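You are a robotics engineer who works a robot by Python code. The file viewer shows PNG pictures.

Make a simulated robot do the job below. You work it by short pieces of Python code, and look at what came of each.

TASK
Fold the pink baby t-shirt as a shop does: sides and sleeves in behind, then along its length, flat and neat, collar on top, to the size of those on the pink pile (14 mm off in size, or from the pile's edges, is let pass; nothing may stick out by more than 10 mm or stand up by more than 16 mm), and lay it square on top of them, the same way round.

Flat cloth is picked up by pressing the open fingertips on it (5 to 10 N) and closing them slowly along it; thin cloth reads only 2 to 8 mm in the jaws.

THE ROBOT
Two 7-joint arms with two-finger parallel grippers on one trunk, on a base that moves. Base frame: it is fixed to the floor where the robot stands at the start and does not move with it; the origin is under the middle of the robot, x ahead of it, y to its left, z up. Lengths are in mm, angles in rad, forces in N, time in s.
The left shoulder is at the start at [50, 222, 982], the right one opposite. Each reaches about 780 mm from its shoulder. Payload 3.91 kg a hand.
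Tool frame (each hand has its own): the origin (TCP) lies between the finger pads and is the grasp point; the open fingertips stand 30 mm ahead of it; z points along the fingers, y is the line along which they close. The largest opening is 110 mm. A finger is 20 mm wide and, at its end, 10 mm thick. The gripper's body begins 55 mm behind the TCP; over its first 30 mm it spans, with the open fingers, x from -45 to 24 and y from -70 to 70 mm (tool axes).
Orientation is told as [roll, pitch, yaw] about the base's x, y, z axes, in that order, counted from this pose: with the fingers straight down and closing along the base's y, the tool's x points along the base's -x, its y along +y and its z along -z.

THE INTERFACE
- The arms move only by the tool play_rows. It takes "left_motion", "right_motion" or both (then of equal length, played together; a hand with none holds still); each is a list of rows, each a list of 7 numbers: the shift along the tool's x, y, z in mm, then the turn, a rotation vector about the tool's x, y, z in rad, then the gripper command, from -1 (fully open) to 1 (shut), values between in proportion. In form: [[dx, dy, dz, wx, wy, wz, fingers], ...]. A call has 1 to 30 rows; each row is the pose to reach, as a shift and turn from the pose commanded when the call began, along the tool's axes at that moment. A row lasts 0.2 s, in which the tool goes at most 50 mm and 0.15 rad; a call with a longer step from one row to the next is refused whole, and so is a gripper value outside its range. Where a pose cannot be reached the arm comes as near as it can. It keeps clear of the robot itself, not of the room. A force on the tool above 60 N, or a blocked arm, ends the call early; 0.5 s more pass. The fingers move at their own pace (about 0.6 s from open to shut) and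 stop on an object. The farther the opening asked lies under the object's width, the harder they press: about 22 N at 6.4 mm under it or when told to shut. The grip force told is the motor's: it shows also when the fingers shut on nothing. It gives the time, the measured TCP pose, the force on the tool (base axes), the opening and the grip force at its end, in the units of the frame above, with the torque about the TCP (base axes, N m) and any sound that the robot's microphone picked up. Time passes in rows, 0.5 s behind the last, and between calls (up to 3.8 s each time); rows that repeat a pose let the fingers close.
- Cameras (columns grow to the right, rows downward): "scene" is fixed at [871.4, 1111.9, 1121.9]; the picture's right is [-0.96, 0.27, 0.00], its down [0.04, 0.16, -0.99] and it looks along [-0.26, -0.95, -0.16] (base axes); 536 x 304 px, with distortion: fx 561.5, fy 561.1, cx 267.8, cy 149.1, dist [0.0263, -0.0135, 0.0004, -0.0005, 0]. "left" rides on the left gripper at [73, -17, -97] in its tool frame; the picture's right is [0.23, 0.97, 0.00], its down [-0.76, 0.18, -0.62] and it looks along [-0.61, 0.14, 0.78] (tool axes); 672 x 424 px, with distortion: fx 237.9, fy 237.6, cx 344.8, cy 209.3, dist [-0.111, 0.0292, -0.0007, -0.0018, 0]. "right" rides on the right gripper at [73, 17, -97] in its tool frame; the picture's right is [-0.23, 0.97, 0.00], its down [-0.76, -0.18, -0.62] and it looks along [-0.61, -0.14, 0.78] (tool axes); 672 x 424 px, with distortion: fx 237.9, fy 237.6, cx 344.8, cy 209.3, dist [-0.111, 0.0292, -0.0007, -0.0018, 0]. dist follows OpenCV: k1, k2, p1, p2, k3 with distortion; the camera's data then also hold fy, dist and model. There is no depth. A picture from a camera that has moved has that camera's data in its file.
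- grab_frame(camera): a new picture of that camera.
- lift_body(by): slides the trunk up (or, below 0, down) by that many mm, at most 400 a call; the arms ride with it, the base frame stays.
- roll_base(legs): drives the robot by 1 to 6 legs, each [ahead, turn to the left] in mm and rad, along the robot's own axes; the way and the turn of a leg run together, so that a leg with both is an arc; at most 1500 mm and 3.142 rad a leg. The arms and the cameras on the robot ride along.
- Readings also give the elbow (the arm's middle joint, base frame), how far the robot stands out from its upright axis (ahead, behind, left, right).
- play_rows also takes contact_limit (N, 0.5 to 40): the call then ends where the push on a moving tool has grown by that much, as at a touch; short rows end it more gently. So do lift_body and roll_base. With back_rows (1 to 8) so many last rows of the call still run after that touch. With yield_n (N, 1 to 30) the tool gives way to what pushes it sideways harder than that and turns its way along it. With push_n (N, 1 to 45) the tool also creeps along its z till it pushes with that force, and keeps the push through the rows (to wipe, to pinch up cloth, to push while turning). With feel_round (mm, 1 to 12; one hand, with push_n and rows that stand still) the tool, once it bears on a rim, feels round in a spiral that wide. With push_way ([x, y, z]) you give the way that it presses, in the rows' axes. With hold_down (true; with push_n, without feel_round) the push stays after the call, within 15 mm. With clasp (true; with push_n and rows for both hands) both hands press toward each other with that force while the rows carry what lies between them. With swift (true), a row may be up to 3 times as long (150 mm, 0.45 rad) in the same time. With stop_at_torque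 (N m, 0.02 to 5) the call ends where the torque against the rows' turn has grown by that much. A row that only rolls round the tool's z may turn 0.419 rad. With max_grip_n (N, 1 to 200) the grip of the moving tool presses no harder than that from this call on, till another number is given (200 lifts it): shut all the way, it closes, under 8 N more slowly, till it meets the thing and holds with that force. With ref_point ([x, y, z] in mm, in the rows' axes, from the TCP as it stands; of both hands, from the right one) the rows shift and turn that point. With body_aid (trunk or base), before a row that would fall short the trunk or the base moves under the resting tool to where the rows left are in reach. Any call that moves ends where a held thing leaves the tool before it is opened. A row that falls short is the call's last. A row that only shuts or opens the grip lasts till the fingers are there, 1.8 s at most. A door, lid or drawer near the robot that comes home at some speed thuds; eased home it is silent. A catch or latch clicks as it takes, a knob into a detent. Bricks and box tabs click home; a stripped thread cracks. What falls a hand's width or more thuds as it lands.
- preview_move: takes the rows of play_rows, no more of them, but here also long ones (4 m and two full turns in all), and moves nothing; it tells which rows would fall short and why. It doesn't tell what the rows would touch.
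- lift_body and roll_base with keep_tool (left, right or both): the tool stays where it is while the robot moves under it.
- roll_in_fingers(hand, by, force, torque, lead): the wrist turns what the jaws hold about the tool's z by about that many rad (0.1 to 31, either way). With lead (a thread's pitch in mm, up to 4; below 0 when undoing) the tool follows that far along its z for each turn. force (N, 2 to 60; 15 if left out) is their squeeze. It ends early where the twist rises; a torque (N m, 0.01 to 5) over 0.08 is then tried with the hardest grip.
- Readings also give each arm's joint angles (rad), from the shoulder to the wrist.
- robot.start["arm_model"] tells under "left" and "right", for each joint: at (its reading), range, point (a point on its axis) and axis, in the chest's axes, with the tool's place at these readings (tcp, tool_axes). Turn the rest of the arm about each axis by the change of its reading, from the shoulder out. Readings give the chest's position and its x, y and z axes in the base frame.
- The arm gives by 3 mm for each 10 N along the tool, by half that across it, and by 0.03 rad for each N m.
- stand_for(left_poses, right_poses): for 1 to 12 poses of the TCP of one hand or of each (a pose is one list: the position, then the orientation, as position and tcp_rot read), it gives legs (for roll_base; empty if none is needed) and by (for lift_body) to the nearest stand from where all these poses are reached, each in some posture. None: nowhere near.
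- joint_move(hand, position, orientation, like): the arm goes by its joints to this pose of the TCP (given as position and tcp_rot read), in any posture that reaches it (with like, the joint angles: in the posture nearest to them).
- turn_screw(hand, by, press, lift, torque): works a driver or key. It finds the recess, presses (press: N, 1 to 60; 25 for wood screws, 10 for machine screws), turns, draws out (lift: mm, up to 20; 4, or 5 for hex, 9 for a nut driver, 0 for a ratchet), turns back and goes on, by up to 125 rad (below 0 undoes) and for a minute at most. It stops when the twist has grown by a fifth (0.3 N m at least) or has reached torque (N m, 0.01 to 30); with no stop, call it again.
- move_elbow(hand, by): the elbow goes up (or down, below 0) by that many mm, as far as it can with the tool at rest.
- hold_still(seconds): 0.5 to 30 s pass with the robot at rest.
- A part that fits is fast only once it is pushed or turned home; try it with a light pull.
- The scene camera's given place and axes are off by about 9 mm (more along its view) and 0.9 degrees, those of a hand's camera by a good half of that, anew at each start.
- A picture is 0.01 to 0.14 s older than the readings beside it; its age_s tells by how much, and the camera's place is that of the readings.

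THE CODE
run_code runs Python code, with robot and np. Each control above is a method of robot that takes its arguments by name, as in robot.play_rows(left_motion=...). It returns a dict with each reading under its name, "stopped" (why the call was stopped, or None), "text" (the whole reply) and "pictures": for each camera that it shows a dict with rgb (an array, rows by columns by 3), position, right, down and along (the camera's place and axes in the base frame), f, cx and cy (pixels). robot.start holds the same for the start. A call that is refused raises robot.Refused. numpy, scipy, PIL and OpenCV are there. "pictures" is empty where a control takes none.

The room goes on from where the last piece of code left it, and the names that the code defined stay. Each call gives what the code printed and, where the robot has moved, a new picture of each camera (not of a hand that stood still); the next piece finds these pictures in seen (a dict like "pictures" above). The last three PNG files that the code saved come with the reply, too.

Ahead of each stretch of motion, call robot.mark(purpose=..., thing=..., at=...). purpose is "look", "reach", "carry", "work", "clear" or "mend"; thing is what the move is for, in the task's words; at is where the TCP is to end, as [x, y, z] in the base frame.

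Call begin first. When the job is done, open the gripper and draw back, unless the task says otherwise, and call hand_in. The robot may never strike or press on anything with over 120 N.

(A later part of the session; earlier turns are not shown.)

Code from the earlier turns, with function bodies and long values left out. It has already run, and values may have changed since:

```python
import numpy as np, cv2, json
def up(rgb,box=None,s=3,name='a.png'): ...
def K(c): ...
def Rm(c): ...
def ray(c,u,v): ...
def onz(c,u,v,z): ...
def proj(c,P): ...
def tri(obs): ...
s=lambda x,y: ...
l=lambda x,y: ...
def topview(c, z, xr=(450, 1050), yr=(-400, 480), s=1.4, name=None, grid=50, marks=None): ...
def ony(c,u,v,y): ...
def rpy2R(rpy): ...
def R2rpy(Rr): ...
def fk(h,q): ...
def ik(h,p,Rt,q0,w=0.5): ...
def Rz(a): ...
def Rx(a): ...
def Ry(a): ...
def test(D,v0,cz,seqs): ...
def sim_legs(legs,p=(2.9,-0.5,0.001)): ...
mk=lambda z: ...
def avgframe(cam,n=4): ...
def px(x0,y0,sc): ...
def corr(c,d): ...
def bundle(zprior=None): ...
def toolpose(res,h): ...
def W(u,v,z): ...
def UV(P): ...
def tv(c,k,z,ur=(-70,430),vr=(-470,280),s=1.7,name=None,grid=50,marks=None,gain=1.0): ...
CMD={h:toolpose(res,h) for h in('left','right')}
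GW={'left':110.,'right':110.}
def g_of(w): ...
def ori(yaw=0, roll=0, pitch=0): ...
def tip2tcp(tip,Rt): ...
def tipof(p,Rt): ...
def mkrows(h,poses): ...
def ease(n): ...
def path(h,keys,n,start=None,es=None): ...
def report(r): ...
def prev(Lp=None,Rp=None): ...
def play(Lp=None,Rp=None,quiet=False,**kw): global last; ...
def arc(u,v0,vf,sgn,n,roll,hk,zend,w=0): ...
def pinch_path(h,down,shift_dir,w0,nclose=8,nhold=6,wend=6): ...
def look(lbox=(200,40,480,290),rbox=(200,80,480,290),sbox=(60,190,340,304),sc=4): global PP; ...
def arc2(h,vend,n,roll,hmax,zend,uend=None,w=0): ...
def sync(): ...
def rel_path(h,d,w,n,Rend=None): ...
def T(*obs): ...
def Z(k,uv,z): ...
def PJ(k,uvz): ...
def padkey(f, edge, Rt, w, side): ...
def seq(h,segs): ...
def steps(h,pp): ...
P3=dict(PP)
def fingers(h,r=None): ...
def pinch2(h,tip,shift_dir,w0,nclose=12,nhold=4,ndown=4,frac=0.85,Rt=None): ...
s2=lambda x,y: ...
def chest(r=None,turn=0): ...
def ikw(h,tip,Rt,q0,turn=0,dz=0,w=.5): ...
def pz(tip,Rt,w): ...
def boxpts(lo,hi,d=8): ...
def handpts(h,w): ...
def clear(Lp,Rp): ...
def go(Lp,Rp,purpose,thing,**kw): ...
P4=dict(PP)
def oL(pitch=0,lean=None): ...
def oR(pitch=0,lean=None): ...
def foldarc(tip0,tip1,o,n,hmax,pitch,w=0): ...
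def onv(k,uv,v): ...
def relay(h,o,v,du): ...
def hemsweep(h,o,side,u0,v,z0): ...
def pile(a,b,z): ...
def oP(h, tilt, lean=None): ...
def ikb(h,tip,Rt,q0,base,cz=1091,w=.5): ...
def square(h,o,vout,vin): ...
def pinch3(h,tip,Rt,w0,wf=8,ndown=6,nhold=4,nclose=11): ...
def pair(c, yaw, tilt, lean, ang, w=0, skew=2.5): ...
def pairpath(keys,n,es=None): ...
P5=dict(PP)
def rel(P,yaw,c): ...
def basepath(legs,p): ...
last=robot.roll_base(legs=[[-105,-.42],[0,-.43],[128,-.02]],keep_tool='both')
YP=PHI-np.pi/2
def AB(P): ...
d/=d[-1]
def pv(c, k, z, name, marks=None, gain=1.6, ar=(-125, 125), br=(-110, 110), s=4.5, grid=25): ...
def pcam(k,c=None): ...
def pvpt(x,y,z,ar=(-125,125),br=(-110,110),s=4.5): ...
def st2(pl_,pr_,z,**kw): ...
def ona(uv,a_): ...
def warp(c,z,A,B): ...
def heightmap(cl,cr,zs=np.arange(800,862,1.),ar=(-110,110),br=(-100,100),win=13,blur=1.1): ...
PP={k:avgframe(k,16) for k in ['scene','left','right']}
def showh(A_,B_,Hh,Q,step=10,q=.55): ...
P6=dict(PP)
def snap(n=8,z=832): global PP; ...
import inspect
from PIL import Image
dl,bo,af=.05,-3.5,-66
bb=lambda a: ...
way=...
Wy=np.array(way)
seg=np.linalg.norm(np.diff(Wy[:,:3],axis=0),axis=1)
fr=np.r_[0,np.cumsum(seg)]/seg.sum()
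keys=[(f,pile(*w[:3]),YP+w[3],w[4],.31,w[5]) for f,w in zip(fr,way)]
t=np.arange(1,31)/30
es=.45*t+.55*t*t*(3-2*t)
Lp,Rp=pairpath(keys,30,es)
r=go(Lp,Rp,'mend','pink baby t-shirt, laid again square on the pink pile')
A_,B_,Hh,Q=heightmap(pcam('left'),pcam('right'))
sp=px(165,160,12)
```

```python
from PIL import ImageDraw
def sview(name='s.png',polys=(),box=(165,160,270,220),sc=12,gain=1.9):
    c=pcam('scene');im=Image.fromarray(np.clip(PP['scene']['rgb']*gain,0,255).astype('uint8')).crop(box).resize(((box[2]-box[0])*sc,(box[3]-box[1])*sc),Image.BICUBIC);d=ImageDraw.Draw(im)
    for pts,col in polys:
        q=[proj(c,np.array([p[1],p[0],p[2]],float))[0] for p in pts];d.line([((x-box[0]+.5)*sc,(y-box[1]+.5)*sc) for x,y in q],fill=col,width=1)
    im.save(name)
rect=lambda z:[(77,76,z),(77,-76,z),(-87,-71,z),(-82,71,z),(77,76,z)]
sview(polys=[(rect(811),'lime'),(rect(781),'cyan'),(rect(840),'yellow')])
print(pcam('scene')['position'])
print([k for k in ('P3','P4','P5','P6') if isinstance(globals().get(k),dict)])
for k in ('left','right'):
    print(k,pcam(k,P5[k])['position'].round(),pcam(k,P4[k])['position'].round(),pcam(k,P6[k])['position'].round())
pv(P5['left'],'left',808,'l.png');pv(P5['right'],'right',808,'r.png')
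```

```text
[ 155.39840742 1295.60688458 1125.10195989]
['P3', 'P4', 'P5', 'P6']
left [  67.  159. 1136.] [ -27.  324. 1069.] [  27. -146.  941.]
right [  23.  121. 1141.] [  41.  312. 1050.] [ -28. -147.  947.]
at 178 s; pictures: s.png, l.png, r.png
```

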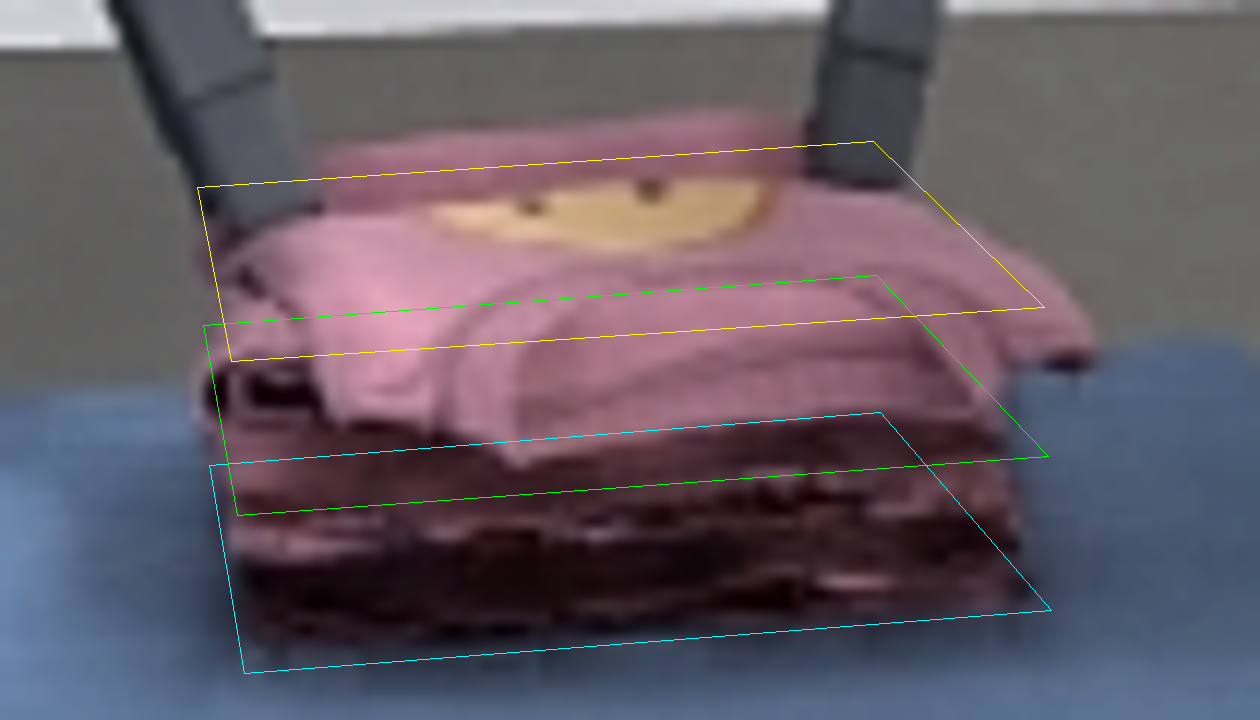

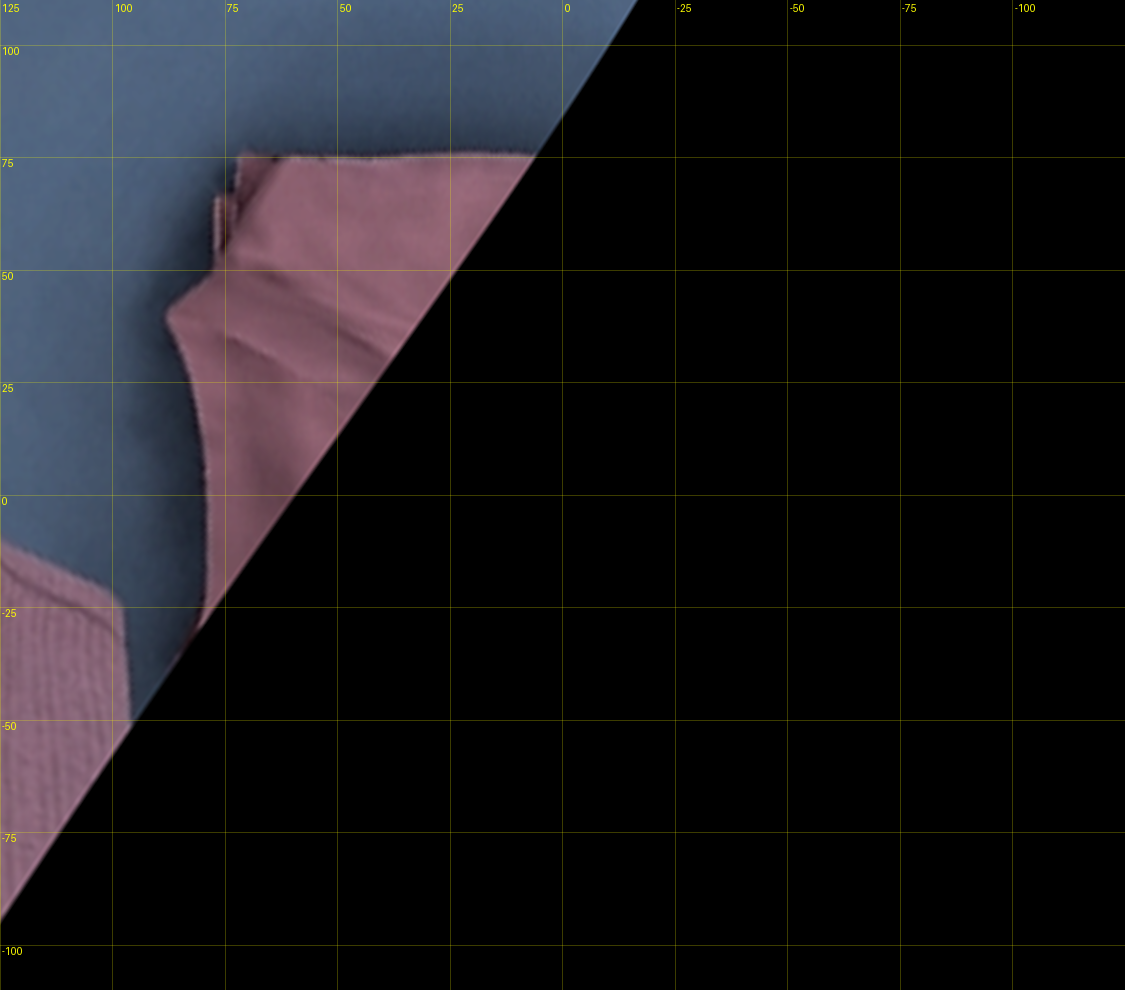

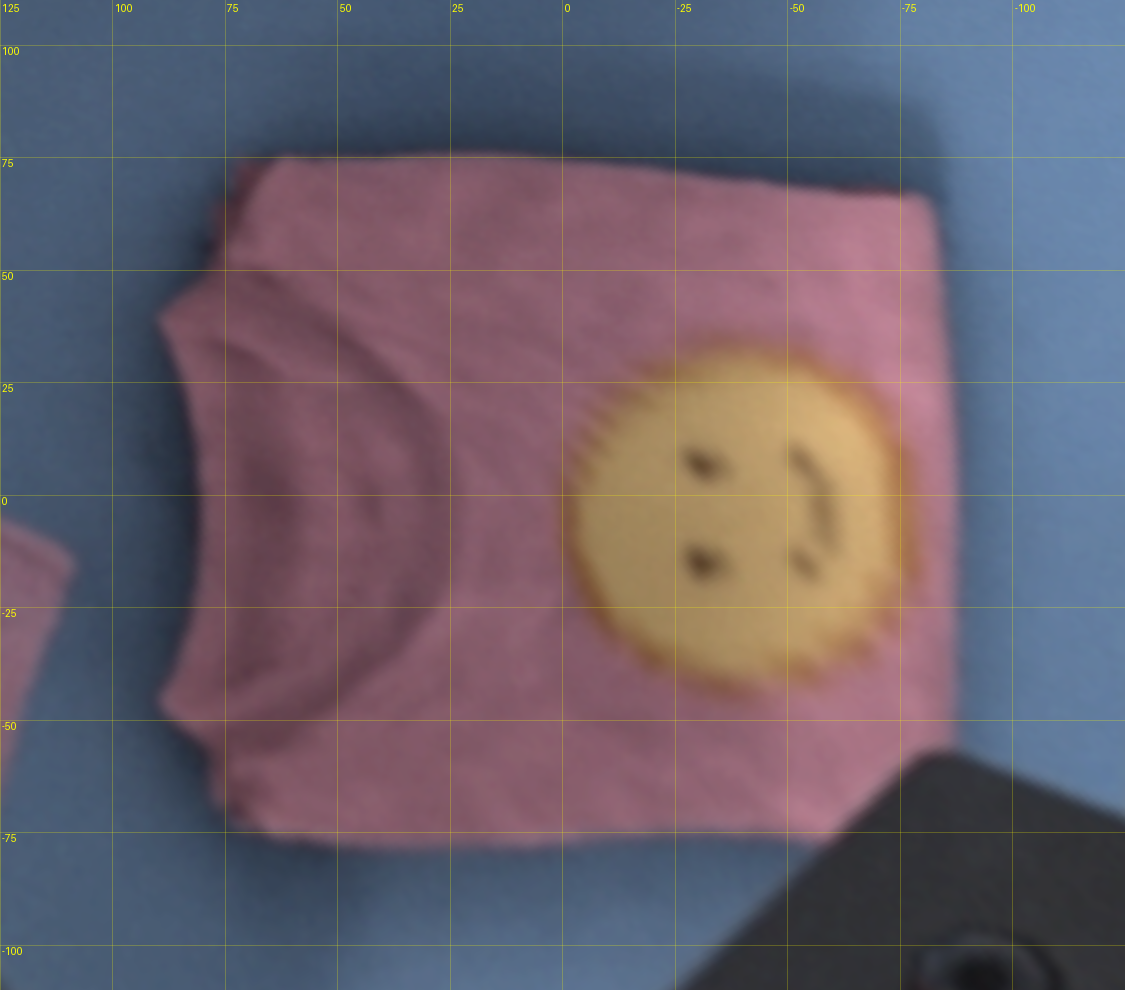

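```python
def oQ(h,tilt,lean,yaw=0): return Rz(yaw)@oP(h,tilt,lean)
def hk(f,h,a,b,z,tilt,lean,w,yaw=0): return (f,pile(a,b,z),oQ(h,tilt,lean,yaw),w)
GW['left']=GW['right']=7
Lp=seq('left',[([padkey(.55,pile(-67,55,833.5),oQ('left',.38,.31,.04),28,1),padkey(1,pile(-76,55,833),oQ('left',.25,.31,.03),34,1)],7),
   ([hk(.3,'left',-84,55,866,.12,.29,36),hk(.62,'left',-30,48,882,.03,.25,44),hk(1,'left',36,40,872,0,.2,50)],11)])
Rp=seq('right',[([padkey(.55,pile(-66,-62,834),oQ('right',.38,.31,.04),28,-1),padkey(1,pile(-71,-62,835),oQ('right',.25,.31,.03),34,-1)],7),
   ([hk(.3,'right',-81,-66,866,.12,.3,36),hk(.62,'right',-30,-88,882,.03,.27,42),hk(1,'right',32,-104,872,0,.25,46)],11)])
def showpath(h,pp):
    for p,Rt,w in pp:
        f=[[AB(UV(p+Rt@np.array([x,sg*y,30]))) for x in(10,-10) for y in(w/2,w/2+10)] for sg in(1,-1)]
        f=np.array(f);print(h,'w %.0f'%w,' | '.join('a %.0f..%.0f b %.0f..%.0f z %.0f'%(g[:,0].min(),g[:,0].max(),g[:,1].min(),g[:,1].max(),g[:,2].min()) for g in f))
showpath('L',Lp);showpath('R',Rp)
r=go(Lp,Rp,'clear','fold edge of the pink baby t-shirt')
if r: snap(6,838)
```

```text
L w 9 a -65..-52 b 45..64 z 831 | a -82..-69 b 46..65 z 822
L w 15 a -66..-53 b 45..64 z 830 | a -88..-75 b 46..66 z 820
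L w 22 a -67..-55 b 45..64 z 830 | a -97..-84 b 46..66 z 817
L w 29 a -70..-57 b 45..64 z 831 | a -106..-94 b 47..66 z 817
L w 31 a -73..-61 b 45..64 z 830 | a -113..-101 b 47..66 z 818
L w 33 a -76..-64 b 45..64 z 830 | a -118..-106 b 46..66 z 819
L w 34 a -77..-65 b 45..64 z 830 | a -120..-108 b 46..66 z 819
L w 34 a -77..-65 b 45..64 z 834 | a -120..-108 b 46..66 z 823
L w 35 a -76..-64 b 45..65 z 843 | a -119..-108 b 46..66 z 833
L w 35 a -72..-61 b 45..65 z 855 | a -117..-106 b 46..65 z 847
L w 36 a -66..-56 b 45..65 z 865 | a -112..-102 b 45..65 z 860
L w 39 a -48..-38 b 43..63 z 874 | a -97..-87 b 43..63 z 870
L w 43 a -18..-8 b 40..59 z 880 | a -71..-61 b 40..59 z 877
L w 45 a 6..16 b 37..56 z 880 | a -49..-39 b 37..56 z 879
L w 47 a 28..38 b 34..54 z 878 | a -30..-20 b 34..54 z 877
L w 49 a 45..55 b 32..52 z 875 | a -14..-4 b 32..52 z 874
L w 50 a 57..67 b 31..50 z 872 | a -3..7 b 31..50 z 871
L w 50 a 61..71 b 30..50 z 870 | a 1..11 b 30..50 z 870
R w 9 a -82..-71 b -71..-52 z 822 | a -65..-54 b -72..-53 z 831
R w 15 a -88..-77 b -71..-52 z 820 | a -66..-55 b -72..-52 z 831
R w 22 a -96..-85 b -71..-51 z 818 | a -66..-56 b -72..-52 z 831
R w 29 a -104..-93 b -70..-51 z 817 | a -67..-57 b -72..-52 z 831
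R w 31 a -109..-98 b -70..-51 z 819 | a -70..-59 b -72..-52 z 831
R w 33 a -113..-102 b -70..-51 z 820 | a -71..-60 b -72..-52 z 832
R w 34 a -114..-104 b -71..-51 z 821 | a -72..-61 b -72..-52 z 832
R w 34 a -114..-104 b -71..-51 z 825 | a -71..-61 b -72..-52 z 835
R w 35 a -114..-103 b -71..-52 z 835 | a -70..-60 b -72..-53 z 844
R w 35 a -112..-102 b -73..-54 z 848 | a -68..-57 b -73..-54 z 855
R w 36 a -109..-98 b -76..-56 z 860 | a -64..-53 b -76..-56 z 865
R w 38 a -95..-84 b -83..-64 z 870 | a -47..-36 b -83..-64 z 874
R w 41 a -70..-60 b -94..-75 z 877 | a -19..-9 b -94..-75 z 880
R w 43 a -49..-38 b -102..-82 z 878 | a 4..14 b -102..-82 z 880
R w 44 a -30..-20 b -107..-88 z 877 | a 24..34 b -107..-88 z 878
R w 45 a -15..-5 b -111..-92 z 874 | a 40..50 b -111..-92 z 874
R w 46 a -5..5 b -113..-94 z 871 | a 51..61 b -113..-94 z 871
R w 46 a -1..9 b -114..-94 z 870 | a 55..65 b -114..-94 z 870
hands gap 13 (row 9), max u 297, min z 815
t 182.5 stopped None
left tip [ 144.4 -276.3  872. ] rpy [-0.     0.197  0.076] F [-1.9, 0.1, -0.8] M [-0.15, -0.43, 0.09] w 49.9 grip 0.0 q [ 1.94  0.91 -2.05  1.95 -1.23  1.26 -1.27] elbow [ 246.    1. 1156.]
right tip [   0.8 -290.9  871.5] rpy [ 0.002  0.248 -3.069] F [0.4, -0.4, 1.4] M [0.11, -0.02, 0.05] w 45.8 grip 0.1 q [ 2.17  0.01 -2.06  2.06 -1.42  0.77  0.98] elbow [-216. -463. 1252.]
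chest [332.8, 87.0, 1092.3] ["left joints allow a turn about the tool's z of: [1.745, -4.363]", "right joints allow a turn about the tool's z of: [2.967, -4.014]"]
at 182 s; pictures: scene, right, left, s.png, l.png, r.png
```

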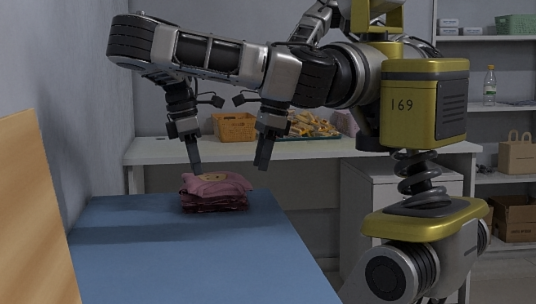

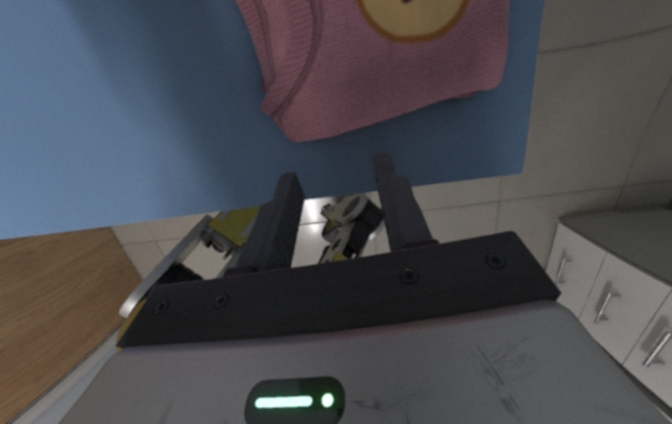

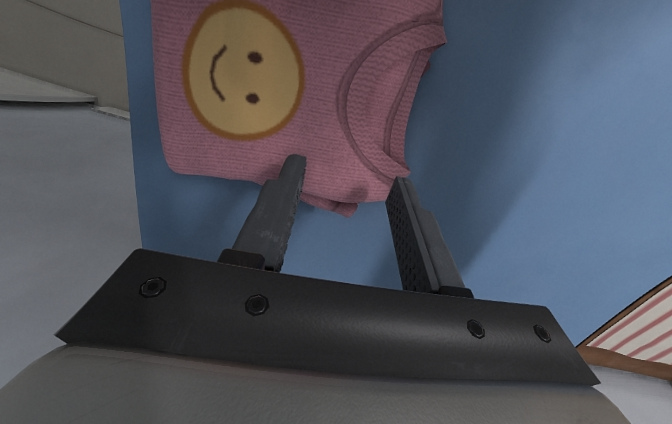

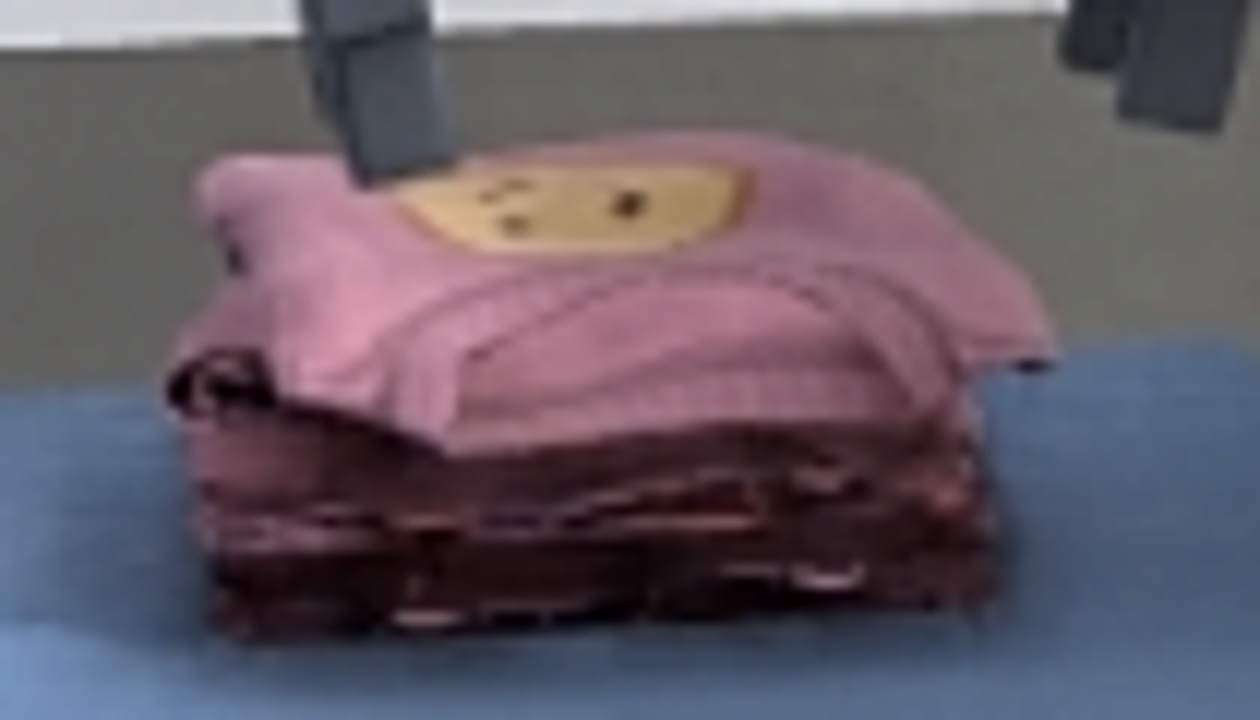

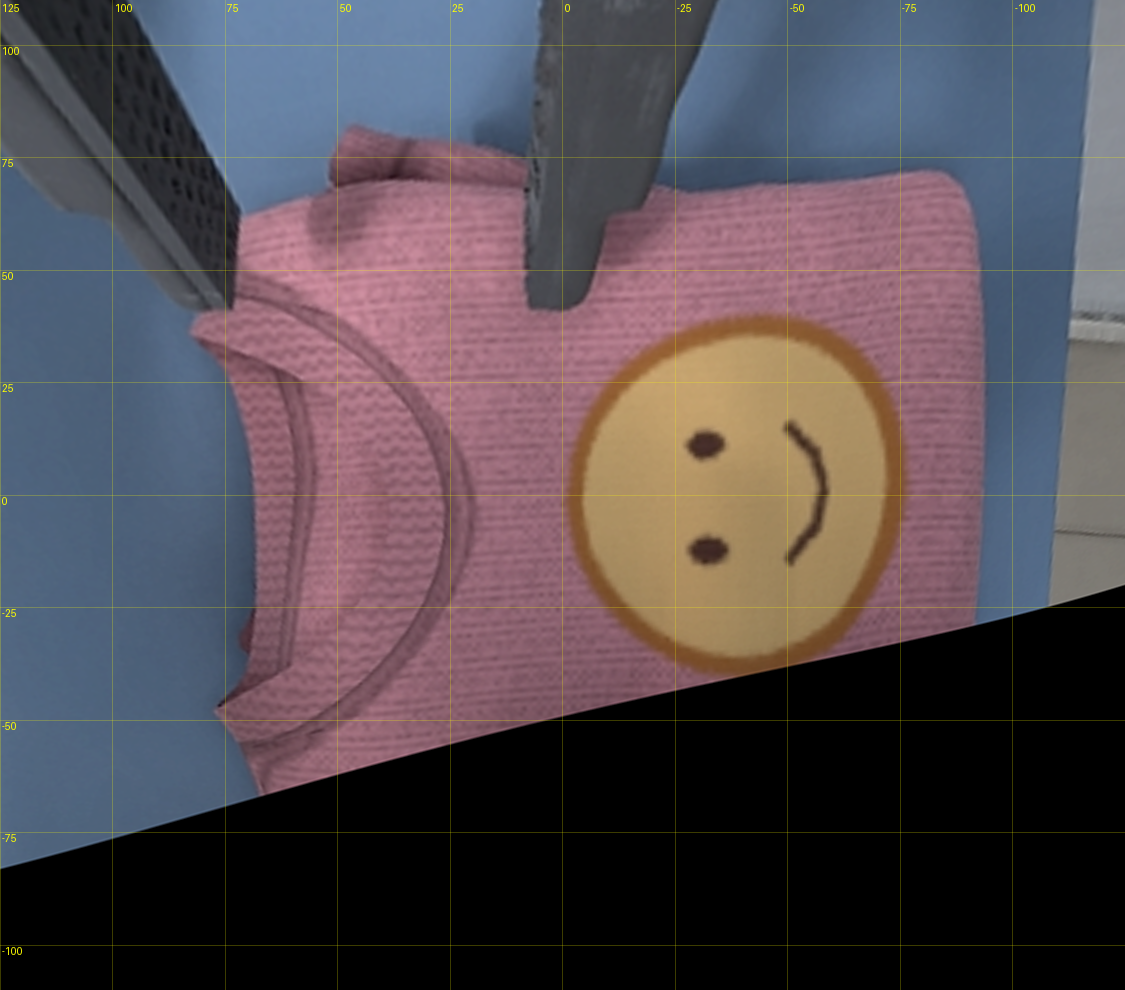

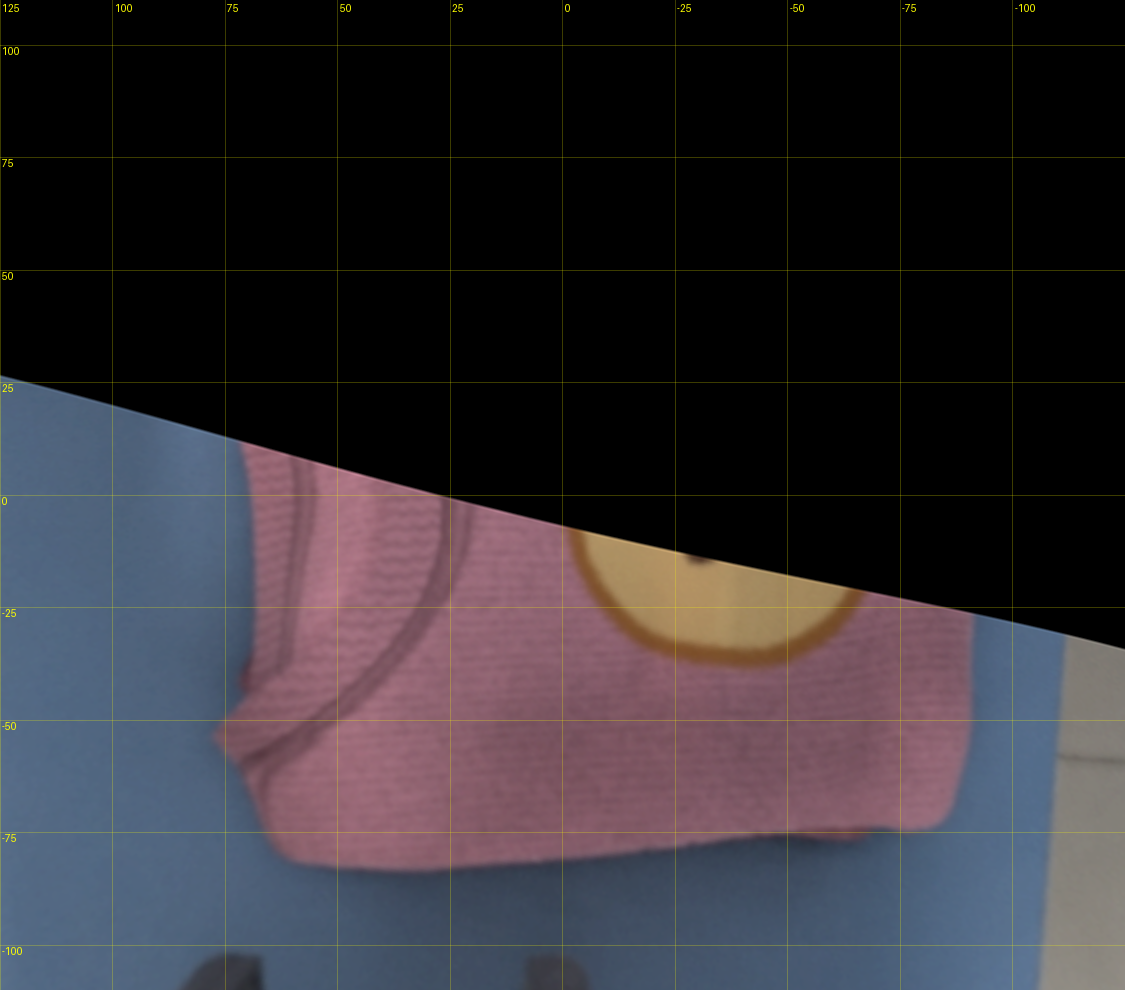

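```python
P7=PP
def crop(c,box,sc,gain): return np.array(Image.fromarray(np.clip(c['rgb']*gain,0,255).astype('uint8')).crop(box).resize(((box[2]-box[0])*sc,(box[3]-box[1])*sc),Image.BICUBIC))
box=(165,165,270,220)
Image.fromarray(np.r_[crop(P6['scene'],box,11,2.8),crop(P7['scene'],box,11,2.8)]).save('s.png')
import cv2
for nm,bx in (('pile',(184,199,250,216)),('pile L',(178,200,195,216)),('pile R',(238,198,256,214)),('bg',(120,120,160,170)),('table',(60,185,150,215))):
    a=P6['scene']['rgb'].mean(2).astype('float32');b=P7['scene']['rgb'].mean(2).astype('float32')
    best=[]
    for dx in np.arange(-5,5.1,.25):
        for dy in np.arange(-3,3.1,.25):
            s=cv2.warpAffine(b,np.float32([[1,0,-dx],[0,1,-dy]]),b.shape[::-1])[bx[1]:bx[3],bx[0]:bx[2]];t_=a[bx[1]:bx[3],bx[0]:bx[2]]
            best.append((np.corrcoef(s.ravel(),t_.ravel())[0,1],dx,dy))
    print(nm,max(best))
up(np.clip(PP['left']['rgb']*1.7,0,255),(120,0,480,240),4,'l.png');up(np.clip(PP['right']['rgb']*1.9,0,255),(200,0,560,200),4,'r.png')
print(pcam('left')['position'],pcam('right')['position'])
```

```text
pile (np.float64(0.795631909222899), np.float64(-2.5), np.float64(-0.5))
pile L (np.float64(0.9245279134093074), np.float64(-2.5), np.float64(-0.75))
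pile R (np.float64(0.9087277077719051), np.float64(-2.5), np.float64(-0.5))
bg (np.float64(0.5809809912756367), np.float64(0.0), np.float64(-0.25))
table (np.float64(0.7838881190393977), np.float64(0.5), np.float64(-0.25))
[  -4.72787034   18.02370828 1000.39320579] [ -65.29958932   11.85529705 1011.19876933]
at 182 s; pictures: s.png, l.png, r.png
```

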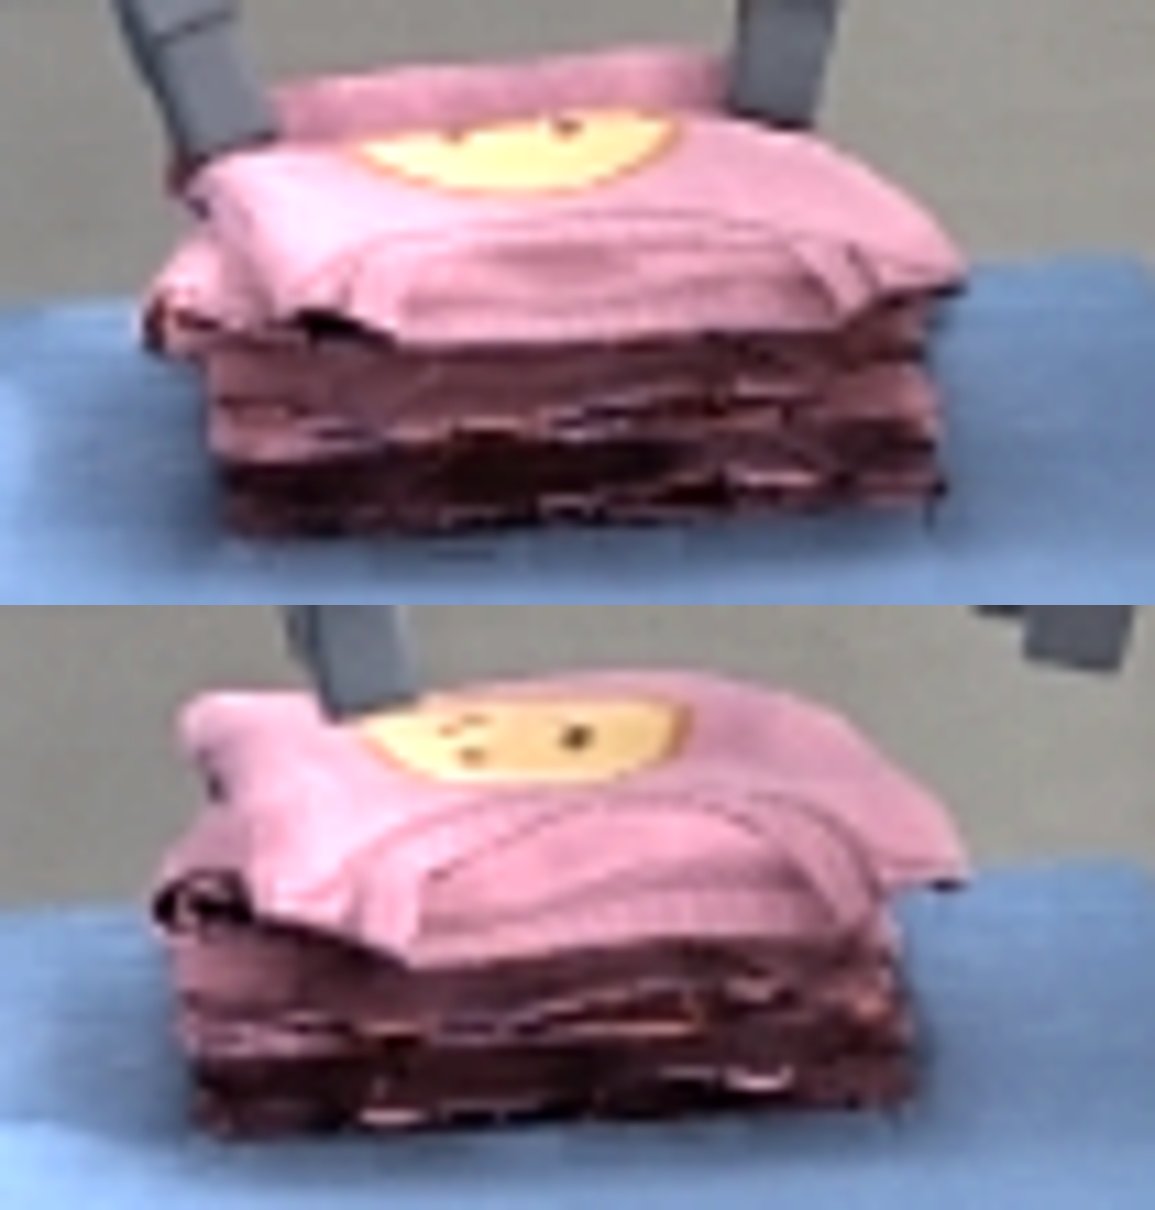

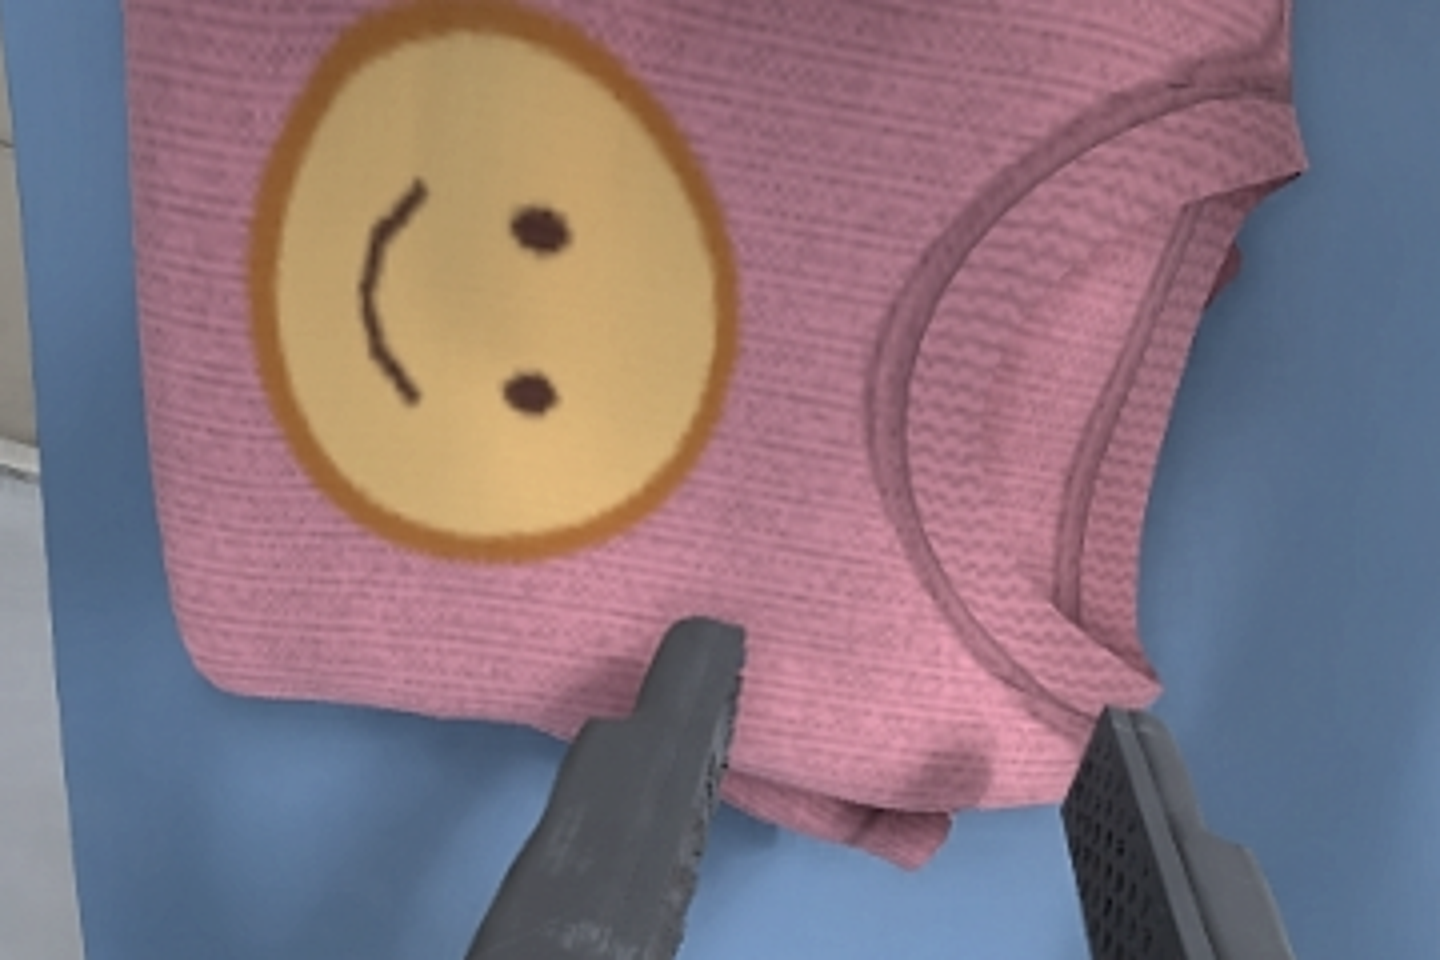

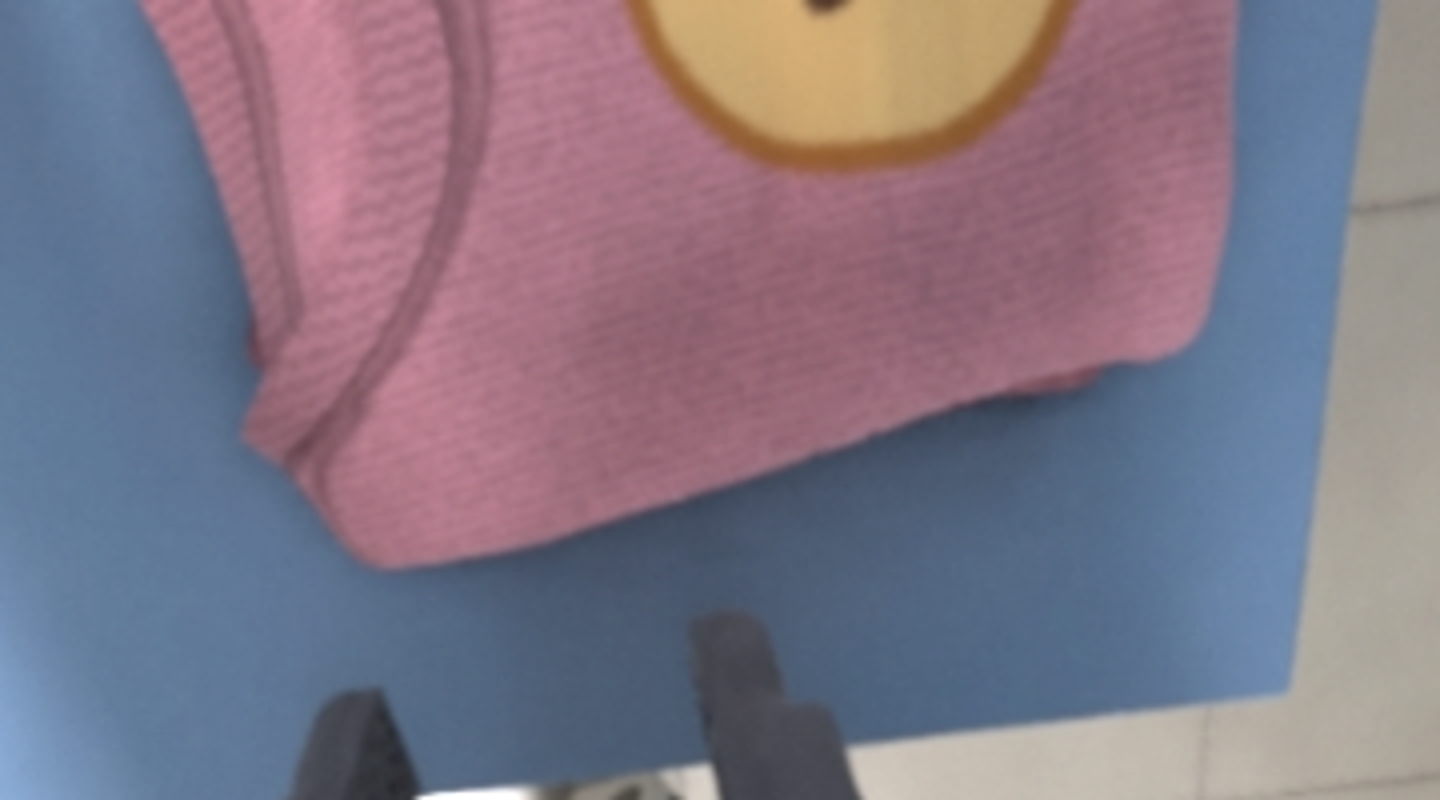

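```python
pv(PP['left'],'left',808,'l.png',gain=1.9,ar=(-135,115));pv(PP['right'],'right',808,'r.png',gain=2.1,ar=(-135,115))
print('pile near collar pt',st2((239,642),(241,680),838))
for nm,pl_,pr_ in (('near collar pt',(215,712),(213,737)),('eye near',(708,550),(699,556)),('neck low',(470,530),(467,530))):
    print(nm,*[np.round(x,1).tolist() for x in st2(pl_,pr_,838)])
A_,B_,Hh,Q=heightmap(pcam('left'),pcam('right'));showh(A_,B_,Hh,Q)
for nm,c in (('P3',P3),('P4',P4),('P6',P6)):
    print(nm,[(k,pcam(k,c[k])['position'].round()) for k in c])
```

```text
pile near collar pt (array([ 80.8, -37.3, 810.9]), [[-0.1, -0.0], [-0.1, 0.0]])
near collar pt [83.6, -52.7, 821.5] [[0.5, 0.1], [0.4, -0.1]]
eye near [-32.0, -12.5, 835.5] [[1.8, 0.1], [1.7, -1.0]]
neck low [20.9, -7.8, 838.2] [[0.5, 0.1], [0.5, -0.2]]
  b\a  110  100   90   80   70   60   50   40   30   20   10    0  -10  -20  -30  -40  -50  -60  -70  -80  -90 -100
  100    .    .    .    .    .    .    .    .    .    .    .    .    .    .    .    .    .    .    .    .    .    .
   90    .    .    .    .    .    .    .    .    .    .    .    .    .    .    .    .    .    .    .    .    .    .
   80    .    .    .    .    .    .    .    .    .    .    .    .    .    .    .    .    .    .    .    .    .    .
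   70    .    .    .    .    .    .    .    .    .    .    .    .    .    .    .    .    .    .    .    .    .    .
   60    .    .    .    .    .    .    .    .    .    .    .    .    .    .    .    .    .    .    .    .    .    .
   50    .    .    .    .    .    .    .    .    .    .    .    .    .    .    .    .    .    .    .    .    .    .
   40    .    .    .    .    .    .    .    .    .    .    .    .    .    .    .    .    .    .    .    .    .    .
   30    7    0    .    .    .    .    .    .    .    .    .    .    .    .    .    .    .    .    .    .    .    .
   20    3   12    2    6    0    0    .    .    .    .    .    .    .    .    .    .    .    .    .    .    .    .
   10    .    .    0    7   19   20    .    3    2    .    .    .    .    .    .    .    .    .    .    .    .    .
    0    .    8    0    9   21   31   32   28   28    .    .   10    1    0    .    .    .    .    .    .    .    .
  -10    .    .    0   20   39   33   35   39   40   45   37   29   26   24    .    .    .    .    .    .    .    .
  -20    .    .    0   21   40   34   38   40   41   40   37   35   31   32   37   39   40    .    .    .    .    .
  -30    .    .    0   21   32   37   40   41   41   39   38   37   34   35   41   43   42   42   41    .    .    .
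  -40    .    .    .   33   36   38   40   41   41   39   38   37   37   38   41    .    .    .    .    .    .    .
  -50    .    .    .    .   34   37   40   41   40   38   37    .    .    .    .    .    .    .    .    .    .    .
  -60    .    .   19    .   32   36   38    .    .    .    .    .    .    .    .    .    .    .    .    .    .    .
  -70    .    .    9   25    .    .    .    .    .    .    .    .    .    .    .    .    .    .    .    .    .    .
  -80    .    .    .    .    .    .    .    .    .    .    .    .    .    .    .    .    .    .    .    .    .    .
  -90    .    .    .    .    .    .    .    .    .    .    .    .    .    .    .    .    .    .    .    .    .    .
P3 [('scene', array([ 155., 1296., 1125.])), ('left', array([-139.,  195.,  912.])), ('right', array([ 81., 148., 922.]))]
P4 [('scene', array([ 155., 1296., 1125.])), ('left', array([ -27.,  324., 1069.])), ('right', array([  41.,  312., 1050.]))]
P6 [('scene', array([ 155., 1296., 1125.])), ('left', array([  27., -146.,  941.])), ('right', array([ -28., -147.,  947.]))]
at 182 s; pictures: l.png, r.png
```

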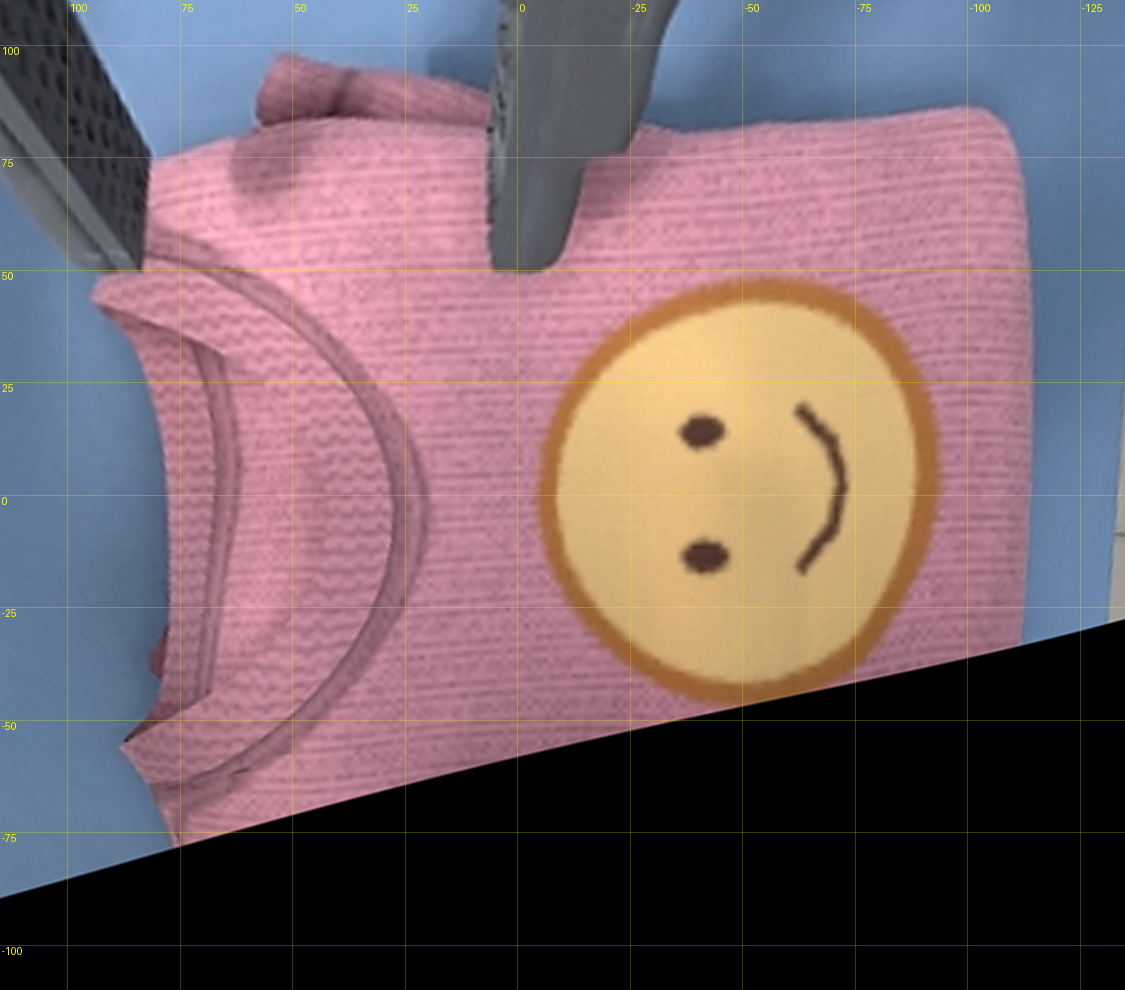

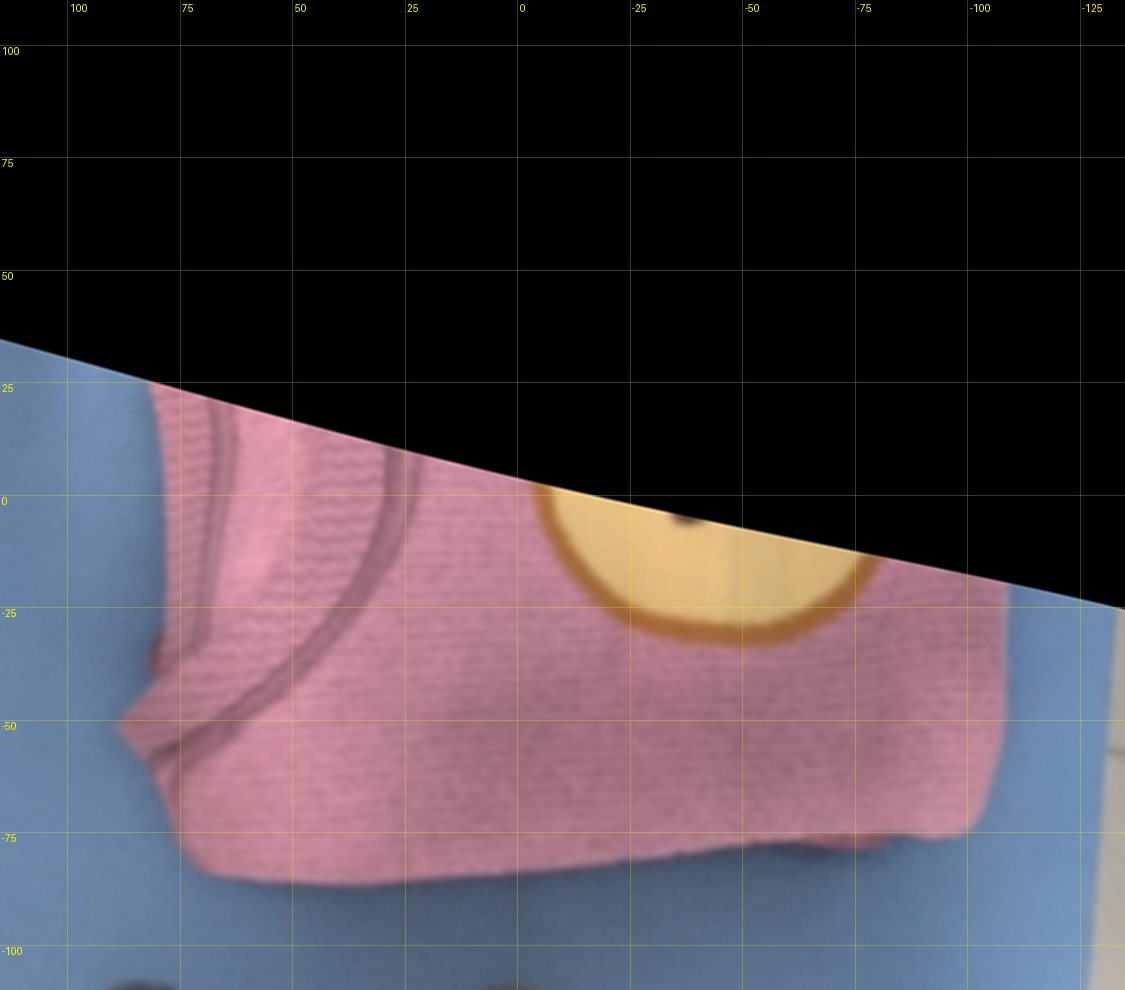

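```python
Lp=seq('left',[([hk(1,'left',28,37,834.5,0,.24,44)],6),([hk(1,'left',26,51,834.5,0,.24,44,-.08)],8)])
Rp=seq('right',[([hk(.6,'right',29,-101,836,0,.28,46),hk(1,'right',28,-96,822.5,0,.28,46)],6),([hk(1,'right',29,-80.5,822.5,0,.28,46,-.05)],8)])
showpath('L',Lp[5::8]);showpath('R',Rp[5::8]);clear(Lp,Rp)
r=go(Lp,Rp,'work','collar half of the pink baby t-shirt, drawn square')
if r: snap(6,836)
```

```text
L w 44 a 50..60 b 27..47 z 832 | a -4..6 b 27..47 z 832
L w 44 a 47..59 b 43..63 z 832 | a -7..5 b 39..59 z 832
R w 46 a -5..5 b -106..-86 z 820 | a 51..61 b -106..-86 z 820
R w 46 a -4..6 b -92..-72 z 820 | a 52..62 b -89..-69 z 820
hands gap 15 (row 14), max u 253, min z 820
hands gap 15 (row 14), max u 253, min z 820
t 185.7 stopped None
left tip [ 156.3 -285.7  834.8] rpy [-0.002  0.237 -0.008] F [0.3, 0.4, 0.8] M [-0.24, 0.14, 0.08] w 43.0 grip 0.1 q [ 1.82  0.87 -2.05  1.84 -1.24  1.22 -1.44] elbow [ 249.  -13. 1135.]
right tip [  24.4 -292.2  822. ] rpy [ 0.002  0.279 -3.113] F [-1.4, 0.7, -0.7] M [0.05, -0.32, -0.14] w 45.8 grip 0.0 q [ 2.06 -0.1  -2.16  1.97 -1.61  0.69  1.14] elbow [-185. -456. 1221.]
chest [332.7, 87.1, 1092.3] ["left joints allow a turn about the tool's z of: [1.571, -4.538]", "right joints allow a turn about the tool's z of: [1.92, -4.014]"]
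at 186 s; pictures: scene, right, left, s.png, l.png, r.png
```

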